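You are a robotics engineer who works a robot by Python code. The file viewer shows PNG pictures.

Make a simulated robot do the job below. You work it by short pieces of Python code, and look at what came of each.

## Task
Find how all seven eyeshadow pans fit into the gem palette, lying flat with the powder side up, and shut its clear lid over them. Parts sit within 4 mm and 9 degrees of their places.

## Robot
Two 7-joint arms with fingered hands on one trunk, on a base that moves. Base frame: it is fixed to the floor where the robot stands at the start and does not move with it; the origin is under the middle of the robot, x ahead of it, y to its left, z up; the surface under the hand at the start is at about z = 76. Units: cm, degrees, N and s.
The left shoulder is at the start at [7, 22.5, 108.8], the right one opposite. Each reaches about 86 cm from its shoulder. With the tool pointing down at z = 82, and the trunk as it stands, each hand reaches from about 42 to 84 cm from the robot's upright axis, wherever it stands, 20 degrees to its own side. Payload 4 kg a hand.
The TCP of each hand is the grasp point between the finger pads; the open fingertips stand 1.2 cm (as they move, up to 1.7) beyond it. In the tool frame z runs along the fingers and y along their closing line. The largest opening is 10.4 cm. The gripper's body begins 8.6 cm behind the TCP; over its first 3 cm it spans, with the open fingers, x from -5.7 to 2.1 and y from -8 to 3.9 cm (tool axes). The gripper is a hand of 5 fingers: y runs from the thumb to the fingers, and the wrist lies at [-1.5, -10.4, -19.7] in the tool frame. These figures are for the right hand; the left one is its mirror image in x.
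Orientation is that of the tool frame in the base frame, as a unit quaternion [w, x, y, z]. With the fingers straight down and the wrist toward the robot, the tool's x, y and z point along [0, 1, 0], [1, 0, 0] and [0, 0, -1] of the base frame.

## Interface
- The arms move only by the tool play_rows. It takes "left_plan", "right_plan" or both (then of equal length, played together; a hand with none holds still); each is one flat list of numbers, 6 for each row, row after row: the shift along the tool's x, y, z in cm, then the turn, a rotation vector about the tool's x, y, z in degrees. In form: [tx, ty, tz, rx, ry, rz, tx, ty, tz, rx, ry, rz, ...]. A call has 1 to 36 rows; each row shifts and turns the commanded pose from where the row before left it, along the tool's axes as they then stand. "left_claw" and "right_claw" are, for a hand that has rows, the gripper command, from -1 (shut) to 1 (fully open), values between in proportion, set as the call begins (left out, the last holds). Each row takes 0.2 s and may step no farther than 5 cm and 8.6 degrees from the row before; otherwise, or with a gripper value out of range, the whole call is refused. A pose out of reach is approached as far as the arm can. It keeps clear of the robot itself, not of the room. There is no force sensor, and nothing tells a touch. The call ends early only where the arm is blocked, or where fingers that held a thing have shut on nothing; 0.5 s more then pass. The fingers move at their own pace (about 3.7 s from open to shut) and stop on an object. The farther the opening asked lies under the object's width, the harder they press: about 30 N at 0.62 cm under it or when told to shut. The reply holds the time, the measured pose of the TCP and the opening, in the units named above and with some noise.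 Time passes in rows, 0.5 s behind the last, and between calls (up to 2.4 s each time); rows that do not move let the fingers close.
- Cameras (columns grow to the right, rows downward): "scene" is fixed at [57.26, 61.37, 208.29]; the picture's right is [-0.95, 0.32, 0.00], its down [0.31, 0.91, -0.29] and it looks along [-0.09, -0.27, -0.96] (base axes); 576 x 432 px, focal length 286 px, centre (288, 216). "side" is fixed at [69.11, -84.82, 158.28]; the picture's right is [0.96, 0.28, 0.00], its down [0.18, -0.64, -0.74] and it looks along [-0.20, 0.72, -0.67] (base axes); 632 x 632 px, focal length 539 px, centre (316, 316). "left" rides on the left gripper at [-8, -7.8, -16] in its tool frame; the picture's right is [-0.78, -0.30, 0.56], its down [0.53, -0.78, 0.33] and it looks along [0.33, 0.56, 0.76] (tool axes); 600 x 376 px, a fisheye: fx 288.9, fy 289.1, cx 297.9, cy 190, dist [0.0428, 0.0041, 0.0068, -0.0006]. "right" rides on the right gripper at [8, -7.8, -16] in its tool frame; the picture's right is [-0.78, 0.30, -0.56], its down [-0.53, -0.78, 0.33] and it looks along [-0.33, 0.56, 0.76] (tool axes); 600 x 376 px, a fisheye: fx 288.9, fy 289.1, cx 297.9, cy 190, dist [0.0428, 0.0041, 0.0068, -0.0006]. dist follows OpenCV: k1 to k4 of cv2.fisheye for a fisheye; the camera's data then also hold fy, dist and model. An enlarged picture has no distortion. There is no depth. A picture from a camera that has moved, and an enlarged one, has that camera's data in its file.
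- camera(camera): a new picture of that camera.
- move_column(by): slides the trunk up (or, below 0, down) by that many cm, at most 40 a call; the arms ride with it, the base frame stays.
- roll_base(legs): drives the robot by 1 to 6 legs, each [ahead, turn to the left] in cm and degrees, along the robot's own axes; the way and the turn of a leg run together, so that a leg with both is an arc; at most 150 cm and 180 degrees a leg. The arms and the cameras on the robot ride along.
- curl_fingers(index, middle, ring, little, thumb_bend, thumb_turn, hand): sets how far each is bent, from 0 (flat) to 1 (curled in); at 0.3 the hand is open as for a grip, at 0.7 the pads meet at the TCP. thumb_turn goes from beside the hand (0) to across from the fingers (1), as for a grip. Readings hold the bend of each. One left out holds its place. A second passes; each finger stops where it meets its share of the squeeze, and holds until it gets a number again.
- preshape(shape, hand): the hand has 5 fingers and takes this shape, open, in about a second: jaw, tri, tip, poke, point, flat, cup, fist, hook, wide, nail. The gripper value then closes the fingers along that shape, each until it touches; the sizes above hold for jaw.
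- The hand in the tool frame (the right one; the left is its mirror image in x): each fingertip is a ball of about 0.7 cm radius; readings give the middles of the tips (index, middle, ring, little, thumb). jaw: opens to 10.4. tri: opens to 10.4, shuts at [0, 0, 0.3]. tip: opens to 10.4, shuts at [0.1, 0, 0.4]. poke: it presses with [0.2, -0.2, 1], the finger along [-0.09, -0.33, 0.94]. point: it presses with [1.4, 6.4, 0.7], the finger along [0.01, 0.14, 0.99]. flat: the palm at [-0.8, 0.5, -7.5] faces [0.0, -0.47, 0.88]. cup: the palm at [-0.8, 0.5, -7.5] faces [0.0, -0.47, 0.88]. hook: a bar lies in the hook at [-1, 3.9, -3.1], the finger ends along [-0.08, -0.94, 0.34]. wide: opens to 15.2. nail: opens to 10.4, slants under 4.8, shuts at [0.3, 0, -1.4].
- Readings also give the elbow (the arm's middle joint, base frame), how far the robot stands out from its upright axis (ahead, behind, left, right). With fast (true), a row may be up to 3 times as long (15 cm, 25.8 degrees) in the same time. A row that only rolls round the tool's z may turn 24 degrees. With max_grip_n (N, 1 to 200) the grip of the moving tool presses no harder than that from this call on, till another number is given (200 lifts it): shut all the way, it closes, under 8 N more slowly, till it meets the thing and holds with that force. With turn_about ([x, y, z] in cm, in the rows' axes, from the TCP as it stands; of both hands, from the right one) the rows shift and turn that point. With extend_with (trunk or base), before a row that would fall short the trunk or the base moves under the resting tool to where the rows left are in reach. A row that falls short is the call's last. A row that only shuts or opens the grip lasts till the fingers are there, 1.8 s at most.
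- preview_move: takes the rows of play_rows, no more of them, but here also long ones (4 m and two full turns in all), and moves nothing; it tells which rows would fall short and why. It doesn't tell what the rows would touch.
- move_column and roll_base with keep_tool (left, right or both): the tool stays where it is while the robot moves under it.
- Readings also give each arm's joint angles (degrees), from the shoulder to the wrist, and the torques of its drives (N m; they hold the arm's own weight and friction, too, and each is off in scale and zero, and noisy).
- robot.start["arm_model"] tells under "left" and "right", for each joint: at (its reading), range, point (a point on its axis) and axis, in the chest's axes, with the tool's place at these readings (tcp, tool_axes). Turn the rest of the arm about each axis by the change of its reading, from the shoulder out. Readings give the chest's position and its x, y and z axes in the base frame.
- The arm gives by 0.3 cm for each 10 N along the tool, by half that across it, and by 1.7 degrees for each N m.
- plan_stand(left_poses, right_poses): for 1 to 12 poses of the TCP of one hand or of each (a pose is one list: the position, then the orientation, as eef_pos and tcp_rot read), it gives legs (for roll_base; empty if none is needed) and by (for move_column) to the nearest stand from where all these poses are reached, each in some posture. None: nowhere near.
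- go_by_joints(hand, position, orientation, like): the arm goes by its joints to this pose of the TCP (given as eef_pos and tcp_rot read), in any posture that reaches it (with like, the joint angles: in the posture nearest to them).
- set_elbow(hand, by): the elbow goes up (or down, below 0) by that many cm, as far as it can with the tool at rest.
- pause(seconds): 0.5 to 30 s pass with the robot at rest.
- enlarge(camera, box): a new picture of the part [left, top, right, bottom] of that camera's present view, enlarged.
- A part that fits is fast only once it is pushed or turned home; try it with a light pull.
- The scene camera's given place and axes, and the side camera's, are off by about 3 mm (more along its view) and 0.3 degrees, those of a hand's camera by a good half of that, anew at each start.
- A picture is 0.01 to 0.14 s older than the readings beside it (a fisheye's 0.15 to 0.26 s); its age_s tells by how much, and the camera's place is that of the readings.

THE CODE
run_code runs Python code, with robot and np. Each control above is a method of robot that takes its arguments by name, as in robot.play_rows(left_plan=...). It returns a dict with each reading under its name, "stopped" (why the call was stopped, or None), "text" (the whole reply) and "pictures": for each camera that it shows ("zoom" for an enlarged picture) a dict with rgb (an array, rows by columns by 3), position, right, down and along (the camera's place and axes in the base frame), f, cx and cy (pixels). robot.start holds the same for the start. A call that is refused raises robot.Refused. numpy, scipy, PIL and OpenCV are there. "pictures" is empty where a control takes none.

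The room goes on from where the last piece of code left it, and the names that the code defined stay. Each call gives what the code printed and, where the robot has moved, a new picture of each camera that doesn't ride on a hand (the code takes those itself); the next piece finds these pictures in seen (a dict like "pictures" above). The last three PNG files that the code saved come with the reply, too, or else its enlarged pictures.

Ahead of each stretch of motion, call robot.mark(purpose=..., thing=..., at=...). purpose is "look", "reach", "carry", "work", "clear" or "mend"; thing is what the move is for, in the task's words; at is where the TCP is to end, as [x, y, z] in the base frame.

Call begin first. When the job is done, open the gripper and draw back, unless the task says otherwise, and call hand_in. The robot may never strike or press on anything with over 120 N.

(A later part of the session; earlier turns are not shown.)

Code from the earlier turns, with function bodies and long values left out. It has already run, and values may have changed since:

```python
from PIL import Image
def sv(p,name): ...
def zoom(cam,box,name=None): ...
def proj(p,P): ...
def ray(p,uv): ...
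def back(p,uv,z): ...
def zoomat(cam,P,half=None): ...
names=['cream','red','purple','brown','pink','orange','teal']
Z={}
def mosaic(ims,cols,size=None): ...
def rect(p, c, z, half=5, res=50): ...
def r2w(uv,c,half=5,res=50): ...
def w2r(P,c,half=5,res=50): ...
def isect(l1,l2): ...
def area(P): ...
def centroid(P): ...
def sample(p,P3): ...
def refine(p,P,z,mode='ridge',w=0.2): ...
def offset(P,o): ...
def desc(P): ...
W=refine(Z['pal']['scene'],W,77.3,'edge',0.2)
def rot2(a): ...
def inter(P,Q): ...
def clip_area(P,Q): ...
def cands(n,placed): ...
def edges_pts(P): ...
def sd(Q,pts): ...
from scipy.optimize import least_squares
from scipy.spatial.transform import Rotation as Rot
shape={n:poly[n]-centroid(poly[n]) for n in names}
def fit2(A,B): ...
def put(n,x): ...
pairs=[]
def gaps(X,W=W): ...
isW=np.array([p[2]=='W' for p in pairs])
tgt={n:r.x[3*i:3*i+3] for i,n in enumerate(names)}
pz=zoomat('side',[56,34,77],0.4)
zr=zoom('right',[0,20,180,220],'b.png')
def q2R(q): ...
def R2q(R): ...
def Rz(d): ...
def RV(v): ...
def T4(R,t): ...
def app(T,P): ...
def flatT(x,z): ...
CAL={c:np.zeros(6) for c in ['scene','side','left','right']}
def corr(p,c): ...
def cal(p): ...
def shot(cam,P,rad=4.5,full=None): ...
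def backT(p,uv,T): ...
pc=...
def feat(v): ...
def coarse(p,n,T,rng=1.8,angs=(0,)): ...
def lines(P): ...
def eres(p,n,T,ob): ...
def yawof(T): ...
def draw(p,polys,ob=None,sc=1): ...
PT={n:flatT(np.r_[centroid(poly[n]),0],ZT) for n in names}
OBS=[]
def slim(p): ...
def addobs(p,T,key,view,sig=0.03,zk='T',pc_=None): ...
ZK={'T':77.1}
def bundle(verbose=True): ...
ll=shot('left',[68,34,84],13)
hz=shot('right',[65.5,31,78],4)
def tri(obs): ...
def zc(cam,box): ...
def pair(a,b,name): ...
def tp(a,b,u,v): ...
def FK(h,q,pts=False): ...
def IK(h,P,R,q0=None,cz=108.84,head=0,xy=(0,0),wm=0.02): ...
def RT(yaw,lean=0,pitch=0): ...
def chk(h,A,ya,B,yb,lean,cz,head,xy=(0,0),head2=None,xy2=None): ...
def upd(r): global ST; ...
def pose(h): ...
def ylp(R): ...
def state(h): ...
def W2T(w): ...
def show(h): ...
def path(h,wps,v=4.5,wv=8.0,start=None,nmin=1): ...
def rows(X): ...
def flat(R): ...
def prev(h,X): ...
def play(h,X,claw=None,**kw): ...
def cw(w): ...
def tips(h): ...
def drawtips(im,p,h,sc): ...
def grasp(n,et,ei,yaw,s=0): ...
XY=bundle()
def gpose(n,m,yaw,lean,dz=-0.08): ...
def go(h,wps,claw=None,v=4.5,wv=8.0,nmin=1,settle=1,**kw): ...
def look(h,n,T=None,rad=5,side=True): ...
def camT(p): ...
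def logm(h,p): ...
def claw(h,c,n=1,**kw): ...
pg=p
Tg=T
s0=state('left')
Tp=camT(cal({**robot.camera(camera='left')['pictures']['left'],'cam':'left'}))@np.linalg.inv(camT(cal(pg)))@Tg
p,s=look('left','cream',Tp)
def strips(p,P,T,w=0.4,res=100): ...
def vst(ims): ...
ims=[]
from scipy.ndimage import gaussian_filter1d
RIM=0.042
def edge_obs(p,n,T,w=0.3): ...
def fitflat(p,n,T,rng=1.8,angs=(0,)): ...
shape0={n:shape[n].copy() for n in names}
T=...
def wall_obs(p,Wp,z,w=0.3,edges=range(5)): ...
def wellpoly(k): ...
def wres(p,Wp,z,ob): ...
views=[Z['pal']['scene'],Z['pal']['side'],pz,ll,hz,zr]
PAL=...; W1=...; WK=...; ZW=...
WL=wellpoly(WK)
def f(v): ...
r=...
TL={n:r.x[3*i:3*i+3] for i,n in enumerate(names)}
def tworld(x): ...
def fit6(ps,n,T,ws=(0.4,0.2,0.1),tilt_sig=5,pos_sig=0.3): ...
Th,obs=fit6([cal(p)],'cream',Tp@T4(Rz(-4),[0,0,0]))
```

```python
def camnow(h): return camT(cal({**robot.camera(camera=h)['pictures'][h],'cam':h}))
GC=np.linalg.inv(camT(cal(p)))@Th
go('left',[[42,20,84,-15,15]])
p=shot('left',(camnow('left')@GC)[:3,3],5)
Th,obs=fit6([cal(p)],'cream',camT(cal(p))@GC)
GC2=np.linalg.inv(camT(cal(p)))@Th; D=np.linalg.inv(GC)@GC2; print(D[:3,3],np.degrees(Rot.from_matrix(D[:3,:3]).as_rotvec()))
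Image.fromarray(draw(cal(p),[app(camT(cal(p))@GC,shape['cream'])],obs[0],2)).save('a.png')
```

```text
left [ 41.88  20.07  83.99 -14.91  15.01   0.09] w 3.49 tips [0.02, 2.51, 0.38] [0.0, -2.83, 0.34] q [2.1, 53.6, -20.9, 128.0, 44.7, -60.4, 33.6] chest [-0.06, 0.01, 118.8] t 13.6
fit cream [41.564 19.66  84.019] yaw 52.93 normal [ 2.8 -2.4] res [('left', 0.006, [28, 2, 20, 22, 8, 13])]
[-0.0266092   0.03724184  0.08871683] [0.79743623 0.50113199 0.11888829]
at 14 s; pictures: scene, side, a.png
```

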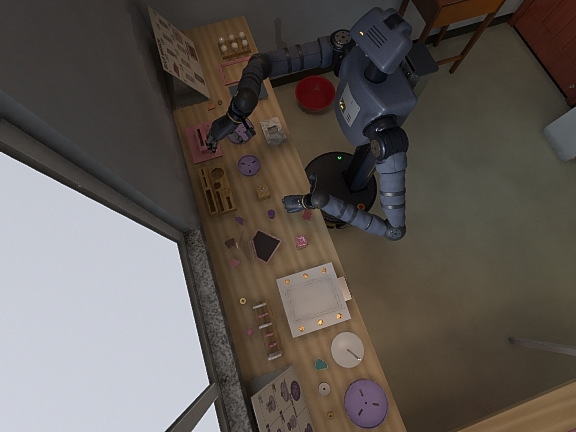

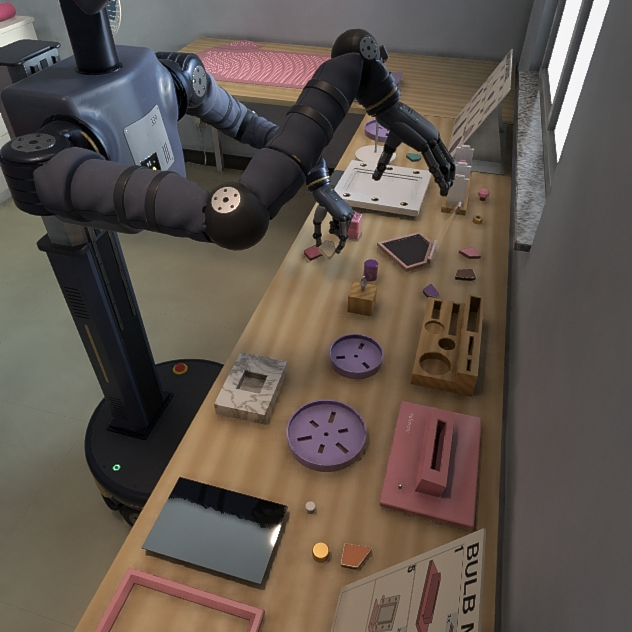

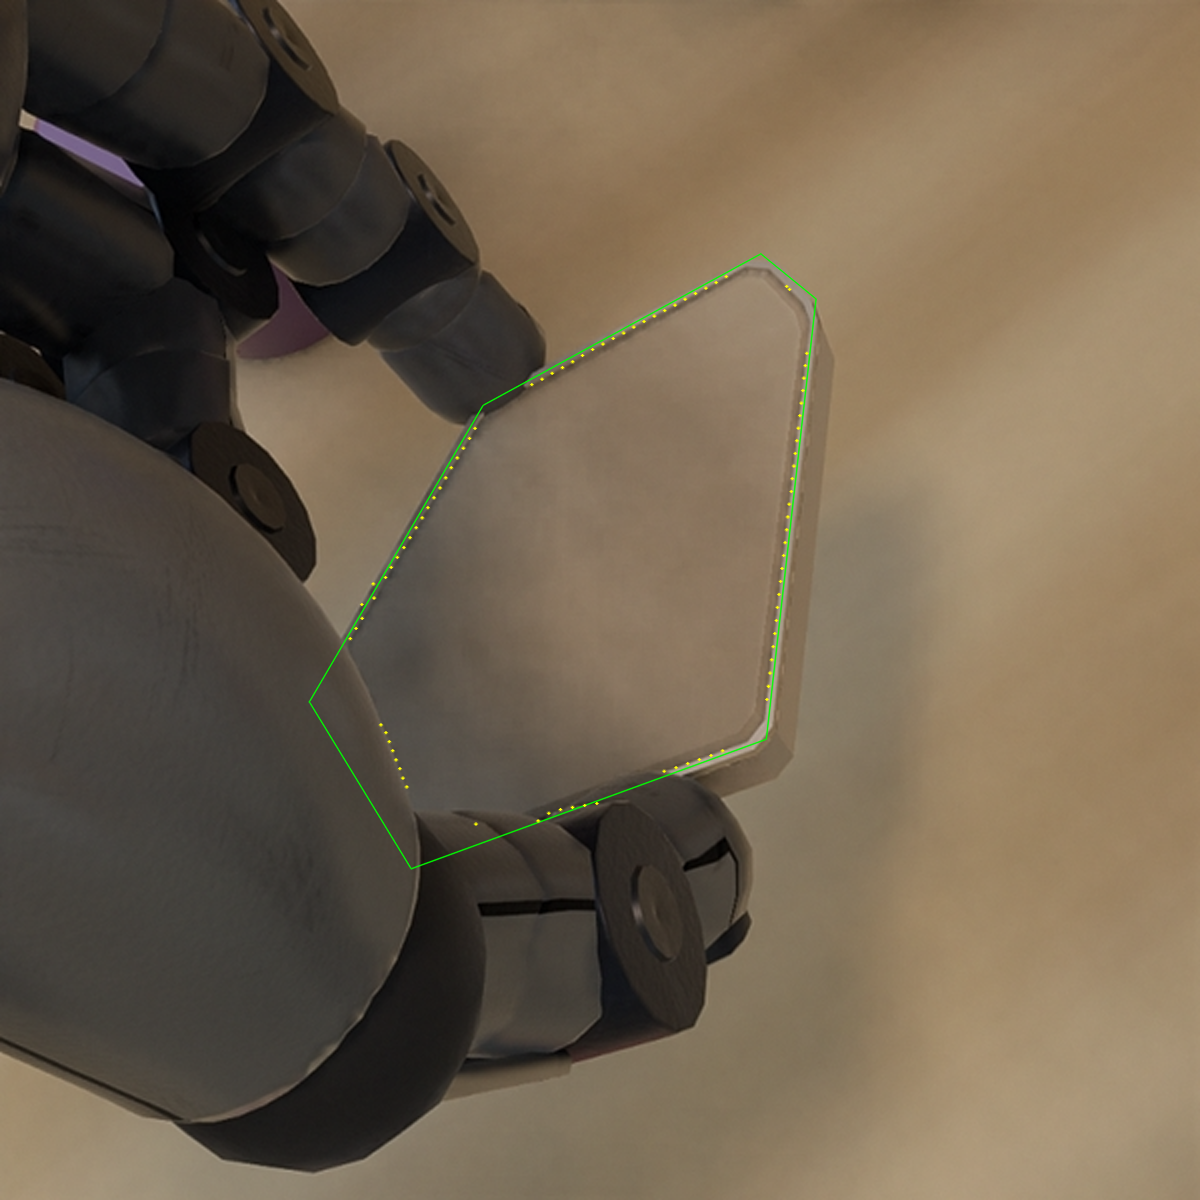

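```python
def visible(full,P,mg=25):
    u=proj(full,P); return mg<u[0]<600-mg and mg<u[1]<376-mg and (np.asarray(P)-full['position'])@full['along']>0
VI=[2]; KEY={n:n+'0' for n in names}; ZKEY={n:'T' for n in names}
def survey(h,ns):
    full=robot.camera(camera=h)['pictures'][h] if h in('left','right') else None; VI[0]+=1
    for n in ns:
        if full is not None and not visible(full,PT[n][:3,3]): continue
        p=shot(h,PT[n][:3,3],4,full)
        try: T,ob,st=fitflat(cal(p),n,PT[n],0)
        except Exception as e: continue
        good=st[1]<0.012 and sum(k>5 for k in st[2])>=3 and sum(st[2])>55 and abs(st[0]-RIM)<0.03
        print(h,n,(T[:2,3]-PT[n][:2,3]).round(3),round(yawof(T),1),st,good)
        if good: addobs(p,T,KEY[n],h+str(VI[0]),0.025,ZKEY[n])
survey('left',['red','purple','brown','pink','orange'])
def rebundle():
    global XY
    XY=bundle()
    for n in names:
        if KEY[n] in XY: PT[n][:3,3]=np.r_[XY[KEY[n]],ZK[ZKEY[n]]]
rebundle()
# hand model (right hand coordinates), spheres
def seg(a,b,r,k=5): return [np.r_[np.array(a)+(np.array(b)-np.array(a))*t,r] for t in np.linspace(0,1,k)]
def handS(h,w):
    y=w/2+0.8
    L=seg([0,y,.4],[.3,y*.8+1.9,-1.6],.9,3)+seg([.3,y*.8+1.9,-1.6],[.7,y*.5+3,-3.8],1.1,3)+seg([.7,y*.5+3,-3.8],[1.2,2.7,-8],1.2,4)
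    L+=seg([0,-y,.3],[0,-y*.8-.9,-2.3],1.05,3)+seg([0,-y*.8-.9,-2.3],[.3,-y*.4-2,-7],1.2,4)+seg([.3,-y*.4-2,-7],[.6,-3.3,-10.5],1.8,3)
    for x,zz in ((-1,0),(-3,-.5),(-4.7,-1.3)): L+=seg([x,2.7,-8+zz],[x,2.8,-3.2+zz],1.15,4)+seg([x,2.8,-3.2+zz],[x,0.3,-2.6+zz],1.1,3)
    for x in (0.3,-1.7,-3.9): L+=seg([x,1.8,-8.8],[x*.8-.3,-4,-12.5],2.0,5)
    L+=seg([-1.5,-6,-14],[-1.5,-10.4,-19.7],4.2,4)+seg([1,-9,-17],[8.4,-8.5,-17],1,5)+[np.array([8.4,-8.5,-17,2.2])]
    L=np.array(L)
    if h=='left': L[:,0]*=-1
    return L
def boxp(x,y,z,st=1.):
    return np.array(np.meshgrid(*[np.linspace(a,b,max(2,int((b-a)/st)+1)) for a,b in (x,y,z)])).reshape(3,-1).T
def palT(): return flatT(PAL,0)
HX,HZ=1.22,77.62
def lidpts(ang=108):
    P=[]
    for r_ in np.arange(0.3,15.5,0.5):
        hw=1.3 if r_>13.2 else min(4.6+(r_-0.4),1.0+(13.4-r_)*0.9)
        for y in np.linspace(-hw,hw,int(hw*3)+2):
            for t in (0.0,0.5): P.append([HX-r_*np.cos(np.radians(ang))+t*np.sin(np.radians(ang)),y,HZ+r_*np.sin(np.radians(ang))+t*np.cos(np.radians(ang))])
    return app(palT(),P)
def signp(y0,y1): return np.array([[63.6+15*t,y,76.7+25.6*t] for t in np.linspace(0,1,30) for y in np.linspace(y0,y1,30)]+[[x,y0+np.sign(y1-y0)*4,z] for x in np.arange(66,81,1.) for z in np.arange(77,77+(x-64)*1.4,1.)])
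OB=dict(lid=lidpts(),cyl=boxp((50.6,53.8),(19.6,22.8),(77,80.4)),bottle=boxp((41,45.8),(36,41),(77,82.9)),wood=np.vstack([boxp((49.7,55.5),(6.9,12.7),(77,80.7)),boxp((52,53.2),(9.2,10.4),(81,84.6))]),
 org=np.vstack([boxp((66.9,75.4),(-10,12.8),(77,80.2)),boxp((75.4,79.2),(-10,13.1),(77,82.4))]),sill=boxp((83,85),(21.5,90),(88.5,91.5)),wall=boxp((85.5,86),(-60,21.5),(76,125),2),
 pole=boxp((39.7,40.5),(87.2,88),(77,98.2)),sign1=signp(85.7,125),sign2=signp(-52.8,-92),plates=boxp((66,72),(56,80),(78,87.1),1.5),frame=boxp((35,60.5),(48,76),(78,79.1),1.5),gold=boxp((58,60.4),(-49.9,-47.5),(76.5,77.7)),stand=boxp((70,77),(-36,-20),(78,84)))
from scipy.spatial import cKDTree
KD={k:cKDTree(v) for k,v in OB.items()}
def clear(h,X,w=5,lim=4):
    Hs=handS(h,w); out={}
    for i,x in enumerate(np.atleast_2d(X)):
        P=app(W2T(np.r_[x,np.zeros(6-len(x))]),Hs[:,:3])
        for k in KD:
            d=KD[k].query(P)[0]-Hs[:,3]; j=d.argmin()
            if d[j]<min(lim,out.get(k,(99,))[0]): out[k]=(round(float(d[j]),1),i,Hs[j,:3].round(0).tolist())
    print('clearance',out)
print(OB['lid'][-3])
Th,obs=fit6([cal(p)],'cream',camT(cal(p))@GC)
s=shot('side',Th[:3,3],4)
def slide(T,p,d): v=T[:3,3]-p['position']; T=T.copy(); T[:3,3]+=v/np.linalg.norm(v)*d; return T
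Image.fromarray(mosaic([draw(cal(s),[app(slide(Th,cal(p),d),shape['cream'])],None,1.5) for d in (0,0.3)],2)).save('a.png')
def goal(h,Th,Tt): Tg=Tt@np.linalg.inv(Th)@pose(h); return np.r_[Tg[:3,3],ylp(Tg[:3,:3])]
g=goal('left',Th,flatT(tworld(TL['cream']),77.85)); print(g); clear('left',g)
X=path('left',[[52,30,85,60,15],g+[-3,-0.5,4.5,-6,0,0],g+[-0.6,0,1.8,0,0,0]]); clear('left',X); prev('left',X)
```

```text
left purple [ 0.075 -0.149] -0.4 (0.033, 0.004, [15, 17, 10, 29, 22], 93) True
left brown [ 0.09  -0.161] 0.2 (0.039, 0.005, [15, 28, 8, 0, 5], 56) True
left pink [ 0.155 -0.153] -0.0 (0.035, 0.003, [26, 20, 27, 30], 103) True
scene [-0.11  0.08  0.33 -0.09 -0.19 -0.13]
side [ 0.06  0.17  0.1   0.09 -0.19 -0.01]
left [-0.08  0.02 -0.22  0.05  0.01  0.07]
right [ 0.12 -0.1   0.18  0.05  0.14  0.03]
z {'T': np.float64(76.93)} [0.16] rms 0.42 max 1.2
{'brown0': ([75.04, 27.85], 0.12), 'cream0': ([38.58, 10.15], 0.07), 'orange0': ([64.37, -47.92], 0.17), 'pink0': ([75.58, 37.69], 0.12), 'purple0': ([67.76, 18.61], 0.1), 'red0': ([36.31, 26.67], 0.07), 'teal0': ([53.06, 89.45], 0.17)}
[70.90128438 34.35508681 92.0166562 ]
fit cream [41.609 19.705 84.016] yaw 52.97 normal [ 2.8 -2.3] res [('left', 0.006, [28, 2, 20, 22, 8, 13])]
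[ 62.09796251  35.67639481  77.82304422 114.2819892   16.50027018  -3.35713104]
clearance {'lid': (1.2, 0, [-0.0, -3.0, 0.0])}
clearance {'cyl': (3.8, 4, [-0.0, 3.0, 0.0]), 'lid': (1.9, 19, [-0.0, -3.0, 0.0])}
every row is in reach
left fingertips at the last pose, as now bent (base frame): [[60.6, 38.0, 79.5], [59.7, 34.0, 84.6], [58.2, 33.1, 84.9], [57.1, 32.5, 85.2], [62.8, 33.2, 79.3]]
at 14 s; pictures: scene, side, a.png
```

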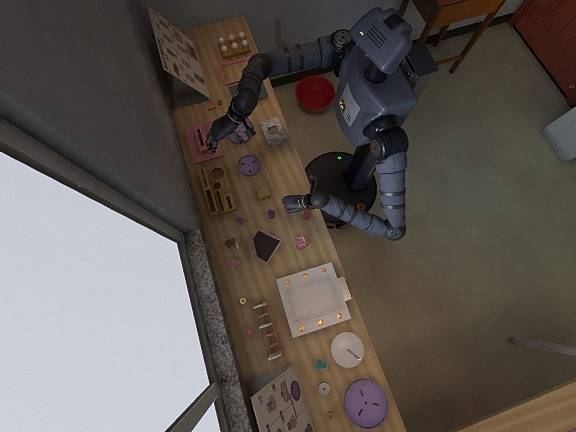

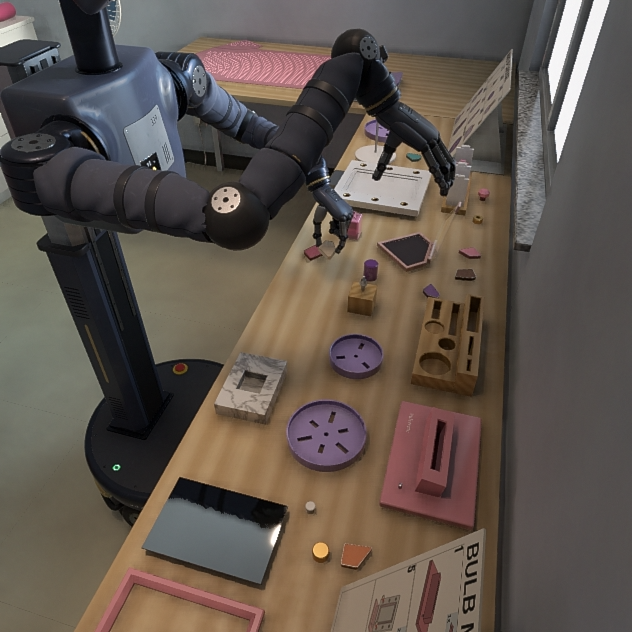

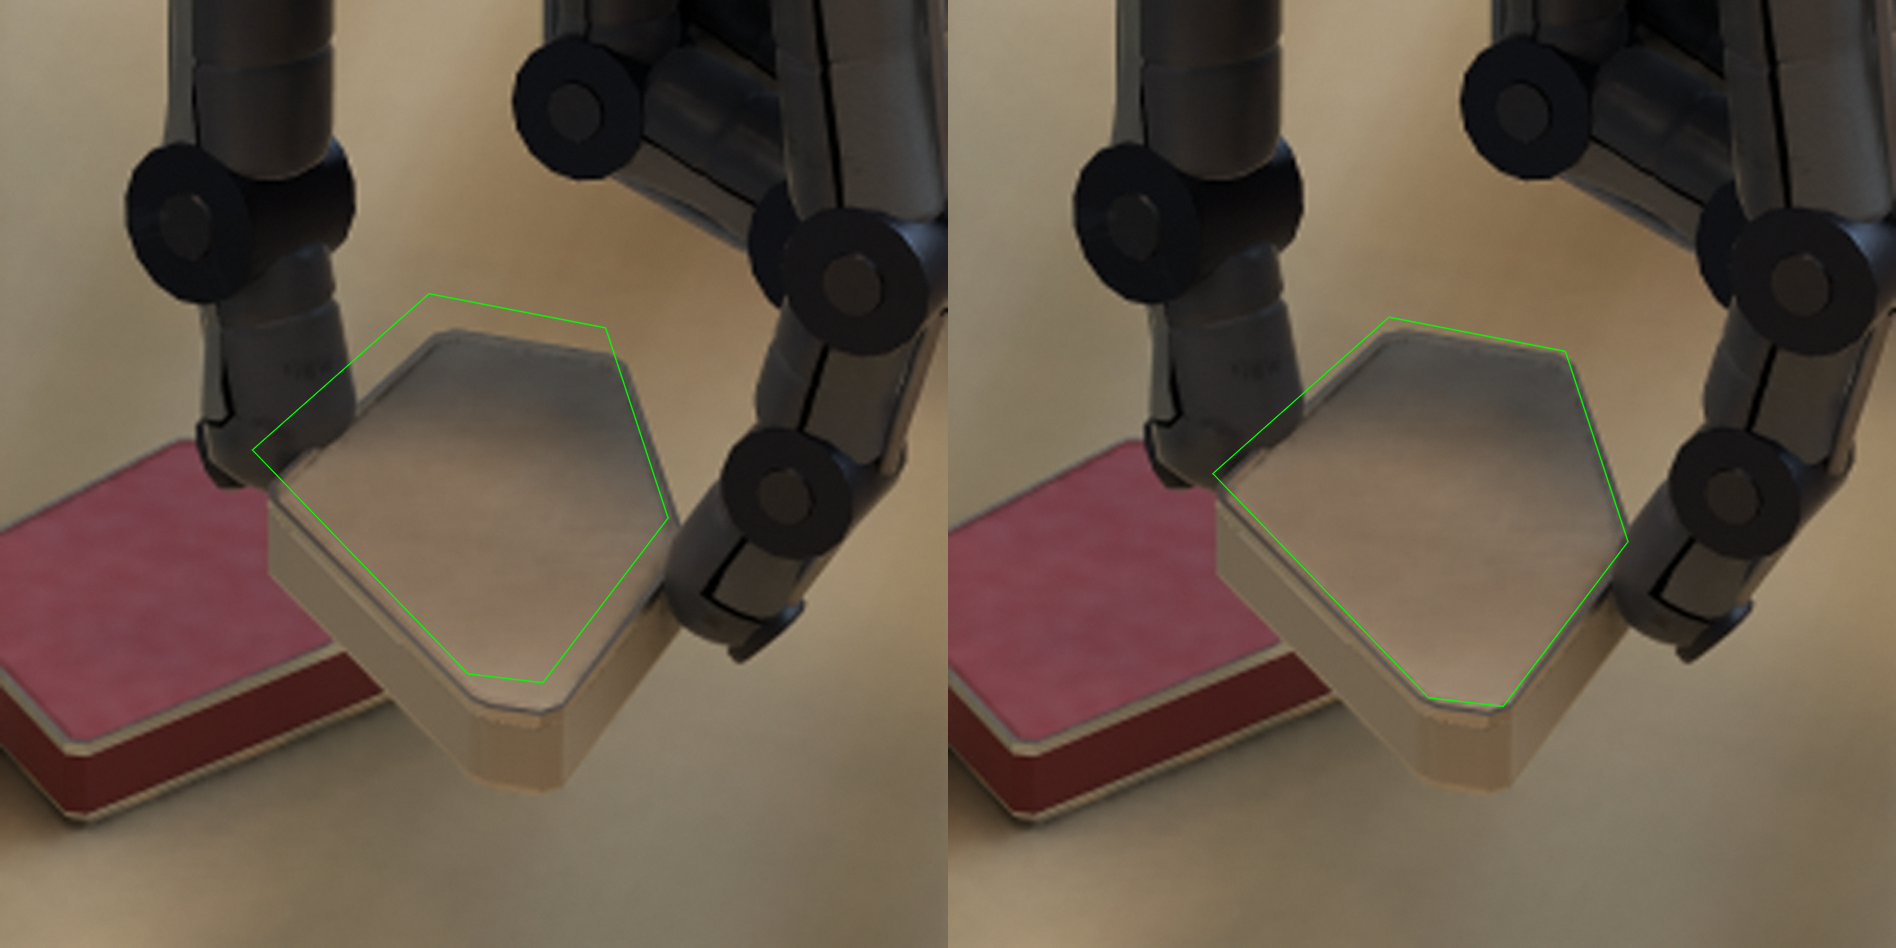

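```python
_eo=edge_obs
def edge_obs(p,n,T,w=0.3):
    if not(n=='cream' and p['cam']=='side'): return _eo(p,n,T,w)
    P=shape[n]; N,D=lines(P); UV=[]; I=[]; s=np.arange(-w-0.15,w+0.15,0.005)
    for i in range(len(P)):
        a,b=P[i],P[(i+1)%len(P)]; l=np.linalg.norm(b-a); d=(b-a)/l
        for t in (np.linspace(0.4,l-0.4,int(l*7)) if l>1 else [l/2]):
            v=sample(p,app(T,a+(t+np.linspace(-.1,.1,7))[:,None,None]*d+s[None,:,None]*N[i])).mean(0)
            g=gaussian_filter1d(v[:,0],7,order=2)[30:-30]; j=g.argmax()
            if g[j]>0.05 and v[5,0]>90 and v[-5,0]>80: UV.append(proj(p,app(T,a+t*d+(s[j+30]-0.03)*N[i]))); I.append(i)
    return np.array(UV).reshape(-1,2),np.array(I,int)
def fit6(ps,n,T,ws=(0.4,0.2,0.1),tilt_sig=5,pos_sig=0.3):
    T0=T.copy()
    for w in ws:
        obs=[edge_obs(q,n,T,w) for q in ps]
        def f(v):
            Tn=T@T4(RV(v[3:6]),v[:3]); D=np.linalg.inv(T0)@Tn; rv=np.degrees(Rot.from_matrix(D[:3,:3]).as_rotvec())
            return np.concatenate([(eres(q,n,Tn,o)+v[6]+(0.035 if q['cam']!='scene' else 0.05))*(1 if q['cam'] in('left','right') else 0.6) for q,o in zip(ps,obs) if len(o[1])]+[rv[:2]/tilt_sig*0.02,[D[2,3]/pos_sig*0.02,v[6]/0.02*0.02]])
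        r=least_squares(f,np.zeros(7),loss='cauchy',f_scale=w/6); T=T@T4(RV(r.x[3:6]),r.x[:3])
    print('fit',n,T[:3,3].round(3),'yaw',round(yawof(T),2),'normal',np.degrees(T[:2,2]).round(1),'d',r.x[6].round(3),'res',[(q['cam'],np.median(np.abs(eres(q,n,T,o)+0.04+r.x[6])).round(3).item(),np.bincount(o[1]).tolist()) for q,o in zip(ps,obs) if len(o[1])])
    return T,obs
Th,obs=fit6([cal(p),cal(s)],'cream',slide(Th,cal(p),0.42),(0.2,0.1))
GC=np.linalg.inv(camT(cal(p)))@Th
g=goal('left',Th,flatT(tworld(TL['cream'])+[.15,0,0],77.85)); print(g, tips('left')[[0,4]])
X=path('left',[[52,30,85,60,15],g+[-3,-0.5,4.5,-6,0,0],g+[-0.5,0,1.6,0,0,0]]); clear('left',X)
play('left',np.vstack([X,X[-1:]]))
def held(h,n,cams,rad=5.5,ws=(0.4,0.2,0.1)):
    global GC,PS
    full=robot.camera(camera=h)['pictures'][h]; T=camT(corr(full,CAL[h]))@GC
    PS={c:shot(c,T[:3,3],rad,full if c==h else None) for c in (h,'side','scene')}
    T,obs=fit6([cal(PS[c]) for c in [h]+cams],n,T,ws); ob=dict(zip([h]+cams,obs))
    Image.fromarray(mosaic([draw(cal(PS[c]),[app(T,shape[n])],ob.get(c),1.5) for c in PS],3,(700,700))).save('a.png')
    return T
Th=held('left','cream',[])
```

```text
fit cream [41.789 19.715 83.605] yaw 52.44 normal [-0.4 -2.4] d -0.01 res [('left', 0.007, [28, 2, 20, 20, 0, 12]), ('side', 0.005, [28, 1, 13, 9])]
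[ 62.35886694  35.53203252  78.21902346 115.6468647   17.42942543  -0.19699497] [[44.28436186 19.34702717 83.61416186]
 [39.12239459 20.71415507 83.66569047]]
clearance {'cyl': (3.8, 4, [-0.0, 3.0, 0.0]), 'lid': (1.7, 19, [-0.0, -3.0, 0.0])}
left [ 61.92  35.42  79.8  115.52  17.46  -0.53] w 3.85 tips [0.01, 2.4, 0.45] [0.0, -2.83, 0.34] q [39.5, 8.8, -14.8, 62.7, -25.2, -106.1, 120.8] chest [0.04, -0.02, 118.77] t 18.1
fit cream [62.194 35.681 79.307] yaw -176.7 normal [-1.7  0.9] d -0.045 res [('left', 0.005, [28, 2, 20, 21, 0, 11])]
at 18 s; pictures: scene, side
```

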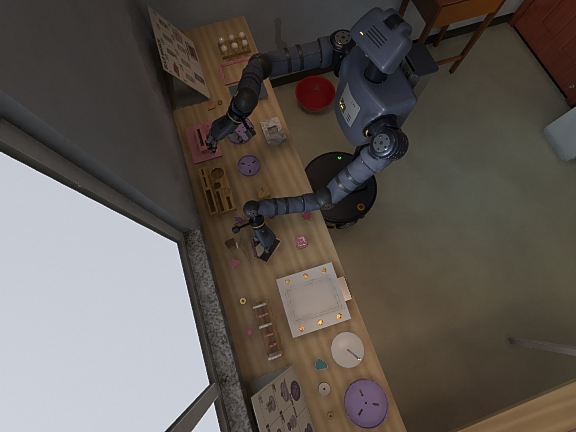

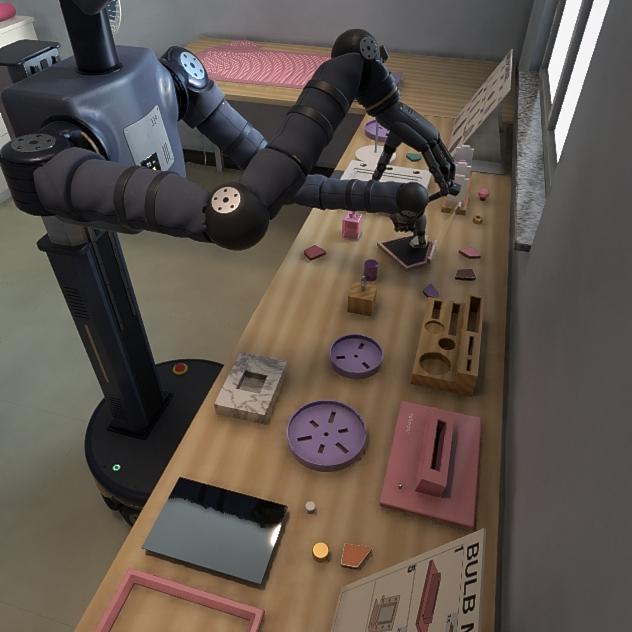

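View /workdir/runs/start0/a.png

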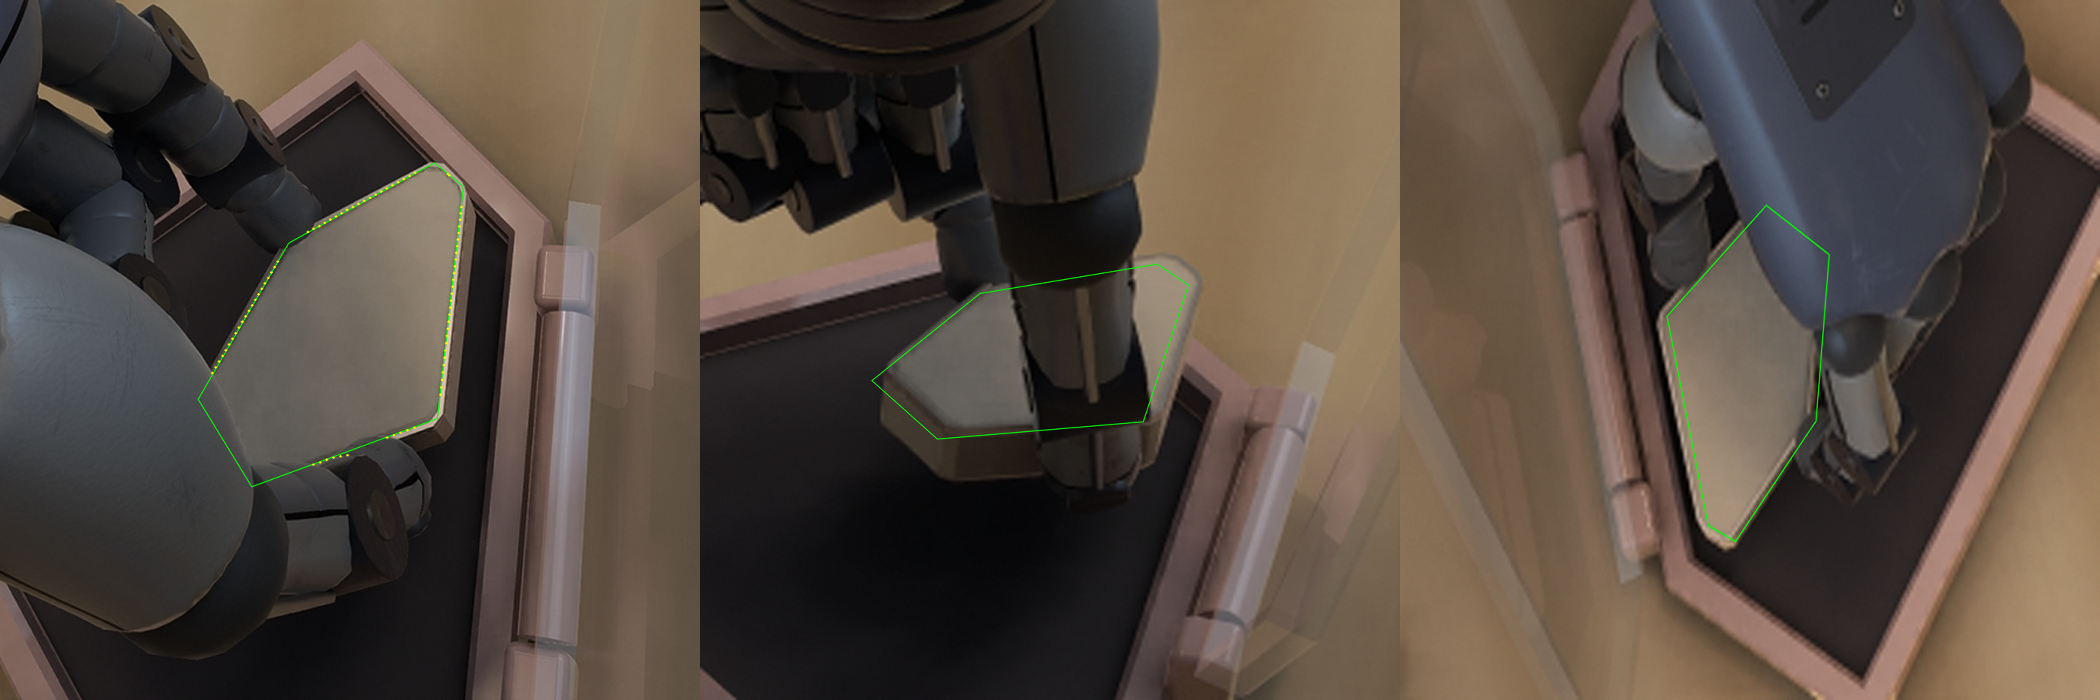

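```python
survey('left',['red','purple','brown','pink','teal'])
def fitpal(q,z=None):
    z=ZW if z is None else z; x=PAL.copy()
    for w in (0.35,0.12):
        ob=wall_obs(q,WL@rot2(x[2]).T+x[:2],z,w)
        r=least_squares(lambda v:np.r_[wres(q,WL@rot2(v[2]).T+v[:2],z,ob),(v-PAL)*[.02,.02,.5]],x,loss='cauchy',f_scale=0.02); x=r.x
    ok=np.abs(r.fun[:-3])<0.04
    print('pal',q['cam'],x[:2].round(3),np.degrees(x[2]).round(2),np.bincount(ob[1][ok],minlength=5),len(ok)); return x
ZK['W']=ZW
for v,vn in ((Z['pal']['scene'],'scene0'),(Z['pal']['side'],'side0'),(ll,'left0'),(zr,'right0')):
    addobs(v,flatT(fitpal(cal(v)),ZW),'pal0',vn,0.025,'W')
pp=shot('left',[61,35,77.3],8); x=fitpal(cal(pp)); addobs(pp,flatT(x,ZW),'pal0','left'+str(VI[0]),0.02,'W')
rebundle(); ZW=ZK['W']; PAL[:2]=XY['pal0']
def wellw(x=None): x=PAL if x is None else x; return app(flatT(x,ZW),WL)
Image.fromarray(draw(cal(pp),[wellw()],None,2)).save('p1.png')
Th=held('left','cream',['side'])
```

```text
numpy/_core/_methods.py:222: RuntimeWarning: Degrees of freedom <= 0 for slice
  ret = _var(a, axis=axis, dtype=dtype, out=out, ddof=ddof,
numpy/_core/_methods.py:180: RuntimeWarning: invalid value encountered in divide
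  arrmean = um.true_divide(arrmean, div, out=arrmean,
numpy/_core/_methods.py:214: RuntimeWarning: invalid value encountered in scalar divide
  ret = ret.dtype.type(ret / rcount)
left red [0. 0.] 0.0 (0.042, nan, [0, 0, 0, 0], 0) False
left pink [-0.204 -0.152] 0.1 (0.031, 0.003, [26, 20, 27, 10], 101) True
pal scene [64.557 34.005] -2.69 [34 14 21 14 34] 121
pal side [64.555 33.971] -2.71 [ 0  0 25 14 19] 58
pal left [64.58  34.039] -2.73 [28 14 25 14  0] 81
pal right [64.547 34.014] -2.74 [28 14 25 10  0] 77
pal left [64.503 34.018] -2.9 [ 0 12 23 14 11] 81
scene [-0.11  0.11  0.4  -0.08 -0.18 -0.16]
side [ 0.07  0.25  0.12  0.09 -0.21 -0.02]
left [-0.06 -0.01 -0.26 -0.04  0.07  0.03]
right [ 0.09 -0.07  0.25  0.03  0.11  0.  ]
z {'T': np.float64(76.83), 'W': np.float64(77.13)} [0.15 0.15] rms 0.61 max 2.5
{'brown0': ([75.0, 27.83], 0.06), 'cream0': ([38.55, 10.13], 0.04), 'orange0': ([64.37, -47.95], 0.13), 'pal0': ([64.54, 34.01], 0.04), 'pink0': ([75.52, 37.66], 0.06), 'purple0': ([67.73, 18.58], 0.05), 'red0': ([36.27, 26.63], 0.04), 'teal0': ([53.0, 89.44], 0.12)}
fit cream [62.488 35.408 80.11 ] yaw -176.32 normal [-2.1  2.2] d 0.025 res [('left', 0.004, [28, 2, 19, 21, 0, 11]), ('side', 0.008, [25, 1, 1])]
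at 18 s; pictures: p1.png
```

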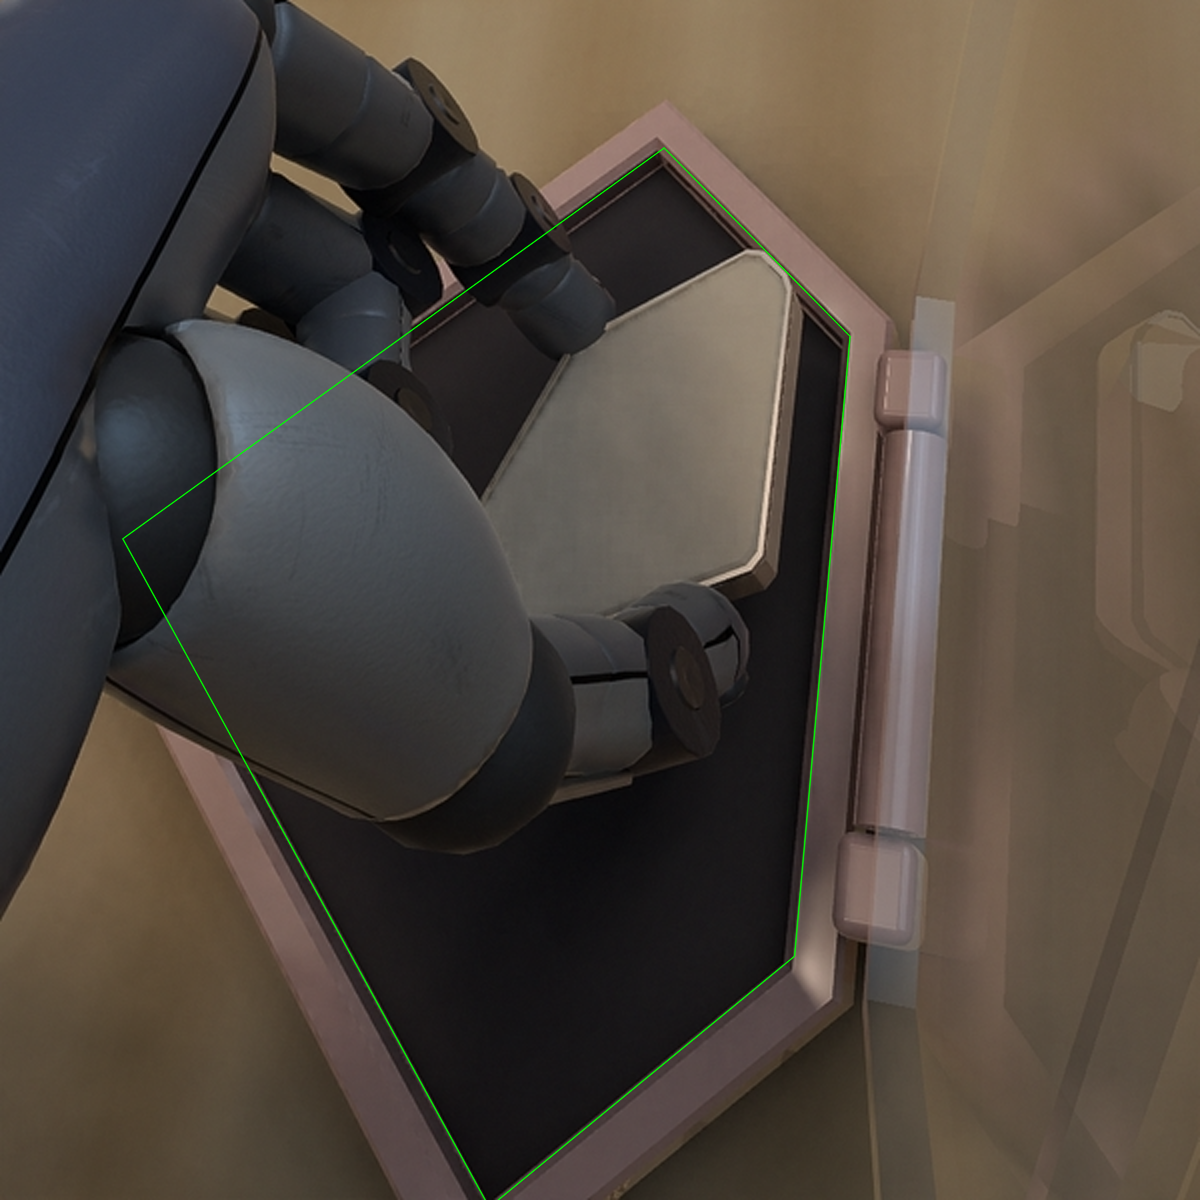

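```python
import warnings; warnings.filterwarnings('ignore')
def movecam(q,T):
    q=dict(q); q['position']=app(T,q['position'])
    for k in('right','down','along'): q[k]=T[:3,:3]@q[k]
    return q
def held(h,n,cams,rad=5.5,ws=(0.3,0.2,0.1),align=True,pos_sig=0.15,tilt_sig=3):
    global PS,AL
    full=robot.camera(camera=h)['pictures'][h]; AL=np.eye(4)
    if align:
        pp=shot(h,[60,34,77.3],9,full); x=fitpal(cal(pp)); AL=flatT(PAL,0)@np.linalg.inv(flatT(x,0))
    T=AL@camT(corr(full,CAL[h]))@GC; print('predicted',T[:3,3].round(3),round(yawof(T),2),np.degrees(T[:2,2]).round(1))
    PS={c:cal(shot(c,T[:3,3],rad,full if c==h else None)) for c in (h,'side','scene')}; PS[h]=movecam(PS[h],AL)
    T,obs=fit6([PS[c] for c in [h]+cams],n,T,ws,pos_sig=pos_sig,tilt_sig=tilt_sig); ob=dict(zip([h]+cams,obs))
    Image.fromarray(mosaic([draw(PS[c],[app(T,shape[n]),wellw()],ob.get(c),1.5) for c in PS],3,(660,660))).save('a.png')
    return T
Th=held('left','cream',['scene'])
```

```text
pal left [64.542 34.049] -2.81 [20 14 25 14 11] 84
predicted [62.261 35.589 79.383] -176.86 [ 0.1 -0. ]
fit cream [62.288 35.591 79.451] yaw -176.89 normal [-1.9  0.7] d -0.03 res [('left', 0.005, [28, 2, 19, 21, 0, 11]), ('scene', 0.026, [28, 2, 18, 8, 0, 12])]
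at 18 s; pictures: a.png
```

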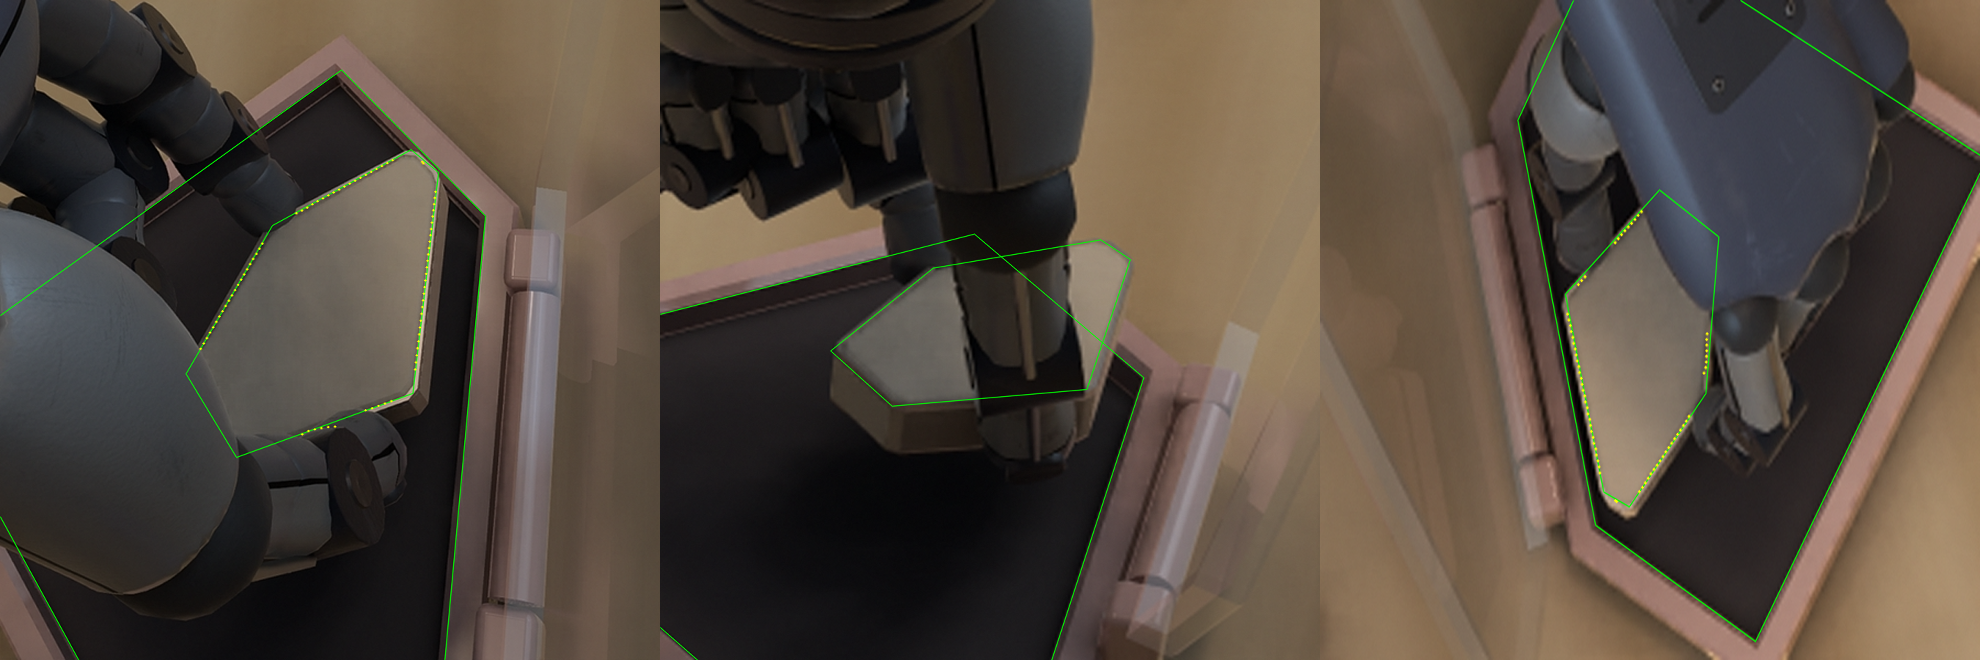

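```python
def spread(gw):
    def f(v): return (gaps({n:v[3*i:3*i+3] for i,n in enumerate(names)},WL)-np.where(isW,gw,v[-1])[:,None]).ravel()*np.repeat(np.where(isW,2,1),2)
    r=least_squares(f,np.r_[np.concatenate([TL[n] for n in names]),0.1]); print('gap',r.x[-1]); return {n:r.x[3*i:3*i+3] for i,n in enumerate(names)}
TS=spread(0.09)
placed=[]
def palxy(T): return np.r_[rot2(-PAL[2])@(T[:2,3]-PAL[:2]),np.radians(yawof(T))-PAL[2]]
def report(n,T=None):
    X={k:(palxy(PT[k]) if k in placed else TS[k]) for k in names}
    if T is not None: X[n]=palxy(T)
    G_=gaps(X,WL)
    print(n,'off target',(X[n]-TS[n])[:2].round(2),round((np.degrees(X[n][2]-TS[n][2])+180)%360-180,1),'gaps',{f'e{p[1]}-{p[2]}'+('' if p[2] in placed+['W'] else '?'):(g-(0.04 if p[2]=='W' else 0.08)).round(2).tolist() for p,g in zip(pairs,G_) if p[0]==n})
def align(q,use=()):
    A=np.eye(4); c=np.r_[PAL[:2]-[4,0],ZW]; Wp=wellw()[:,:2]; v0=np.zeros(6)
    mk=lambda v:T4(np.eye(3),c+v[:3])@T4(RV(v[3:]),[0,0,0])@T4(np.eye(3),-c)
    for w in (0.3,0.1):
        qq=movecam(q,A); ob=wall_obs(qq,Wp,ZW,w); po=[(n,edge_obs(qq,n,PT[n],w)) for n in use]; po=[o for o in po if len(o[1][1])]
        def f(v):
            qq=movecam(q,mk(v)); return np.concatenate([wres(qq,Wp,ZW,ob)]+[(eres(qq,n,PT[n],o)+0.035)*.6 for n,o in po]+[v/np.array([.1,.1,.1,.1,.1,.15])*0.02])
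        r=least_squares(f,v0,loss='soft_l1',f_scale=0.01); v0=r.x; A=mk(v0)
    print('align',q['cam'],v0.round(3),np.median(np.abs(r.fun)).round(3),np.bincount(ob[1],minlength=5)); return A
def held(h,n,cams,rad=5.5,ws=(0.3,0.2,0.1),al=True,pos_sig=0.15,tilt_sig=3,use=()):
    global PS,AL
    full=robot.camera(camera=h)['pictures'][h]; AL=np.eye(4)
    if al: AL=align(cal(shot(h,np.r_[PAL[:2]-[4.5,0],77.3],9,full)),use)
    T=AL@camT(corr(full,CAL[h]))@GC; print('predicted',T[:3,3].round(3),round(yawof(T),2),np.degrees(T[:2,2]).round(1))
    PS={c:cal(shot(c,T[:3,3],rad,full if c==h else None)) for c in (h,'side','scene')}; PS[h]=movecam(PS[h],AL)
    T,obs=fit6([PS[c] for c in [h]+cams],n,T,ws,pos_sig=pos_sig,tilt_sig=tilt_sig); ob=dict(zip([h]+cams,obs))
    Image.fromarray(mosaic([draw(PS[c],[app(T,shape[n]),wellw()],ob.get(c),1.5) for c in PS],3,(660,660))).save('a.png')
    return T
Th=held('left','cream',['scene'])
ZF=ZW-0.47; ZP=ZF+1.1
Th[:2,3]+=[0.02,0.05]
def level(T,k=0.5):
    # keep only part of the measured tilt
    n_=T[:3,2]; ax=np.cross(n_,[0,0,1]); T=T.copy(); T[:3,:3]=Rot.from_rotvec(ax*(1-k)).as_matrix()@T[:3,:3]; return T
g=goal('left',level(Th),flatT(tworld(TS['cream']+[-.14,-.05,0]),ZP+0.25)); print(g,ZP,tworld(TS['cream']))
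go('left',[g],v=0.8,settle=2)
Th=held('left','cream',['scene']); report('cream',Th)
```

```text
gap 0.18972739649764483
align left [-0.054  0.037 -0.377  1.896 -0.048 -0.065] 0.008 [21 14 25 14 11]
predicted [62.211 35.594 79.061] -177.03 [ 0.1 -1.9]
fit cream [62.272 35.545 79.253] yaw -176.74 normal [-2.3 -0.2] d -0.028 res [('left', 0.004, [28, 2, 19, 21, 0, 11]), ('scene', 0.048, [28, 2, 18, 8, 0, 12])]
[ 62.20536181  35.52764081  78.56085294 114.93833327  16.37471954  -0.96067549] 77.75566228038136 [62.71016855 35.74253805 -3.09260794]
left [ 62.43  35.66  78.69 115.01  16.61  -0.56] w 3.95 tips [-0.08, 2.48, 0.32] [0.0, -2.83, 0.34] q [40.2, 8.5, -14.6, 59.4, -24.8, -103.8, 121.0] chest [0.04, -0.02, 118.77] t 19.4
align left [-0.112  0.003 -0.051 -0.006 -4.005 -0.208] 0.009 [15 14 25 10  7]
predicted [62.564 35.77  78.393] -177.77 [-3.1  0.2]
fit cream [62.551 35.768 78.417] yaw -177.49 normal [-3.5  0.5] d -0.02 res [('left', 0.005, [28, 2, 20, 21, 0, 12]), ('scene', 0.101, [28, 0, 18, 6, 0, 11])]
cream off target [-0.16  0.02] -0.3 gaps {'e0-W': [0.24, 0.2], 'e1-W': [0.13, 0.19], 'e2-pink?': [0.01, 0.04], 'e3-brown?': [-0.03, -0.06], 'e4-teal?': [0.06, 0.03], 'e5-purple?': [0.24, 0.17]}
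at 19 s; pictures: scene, side, a.png
```

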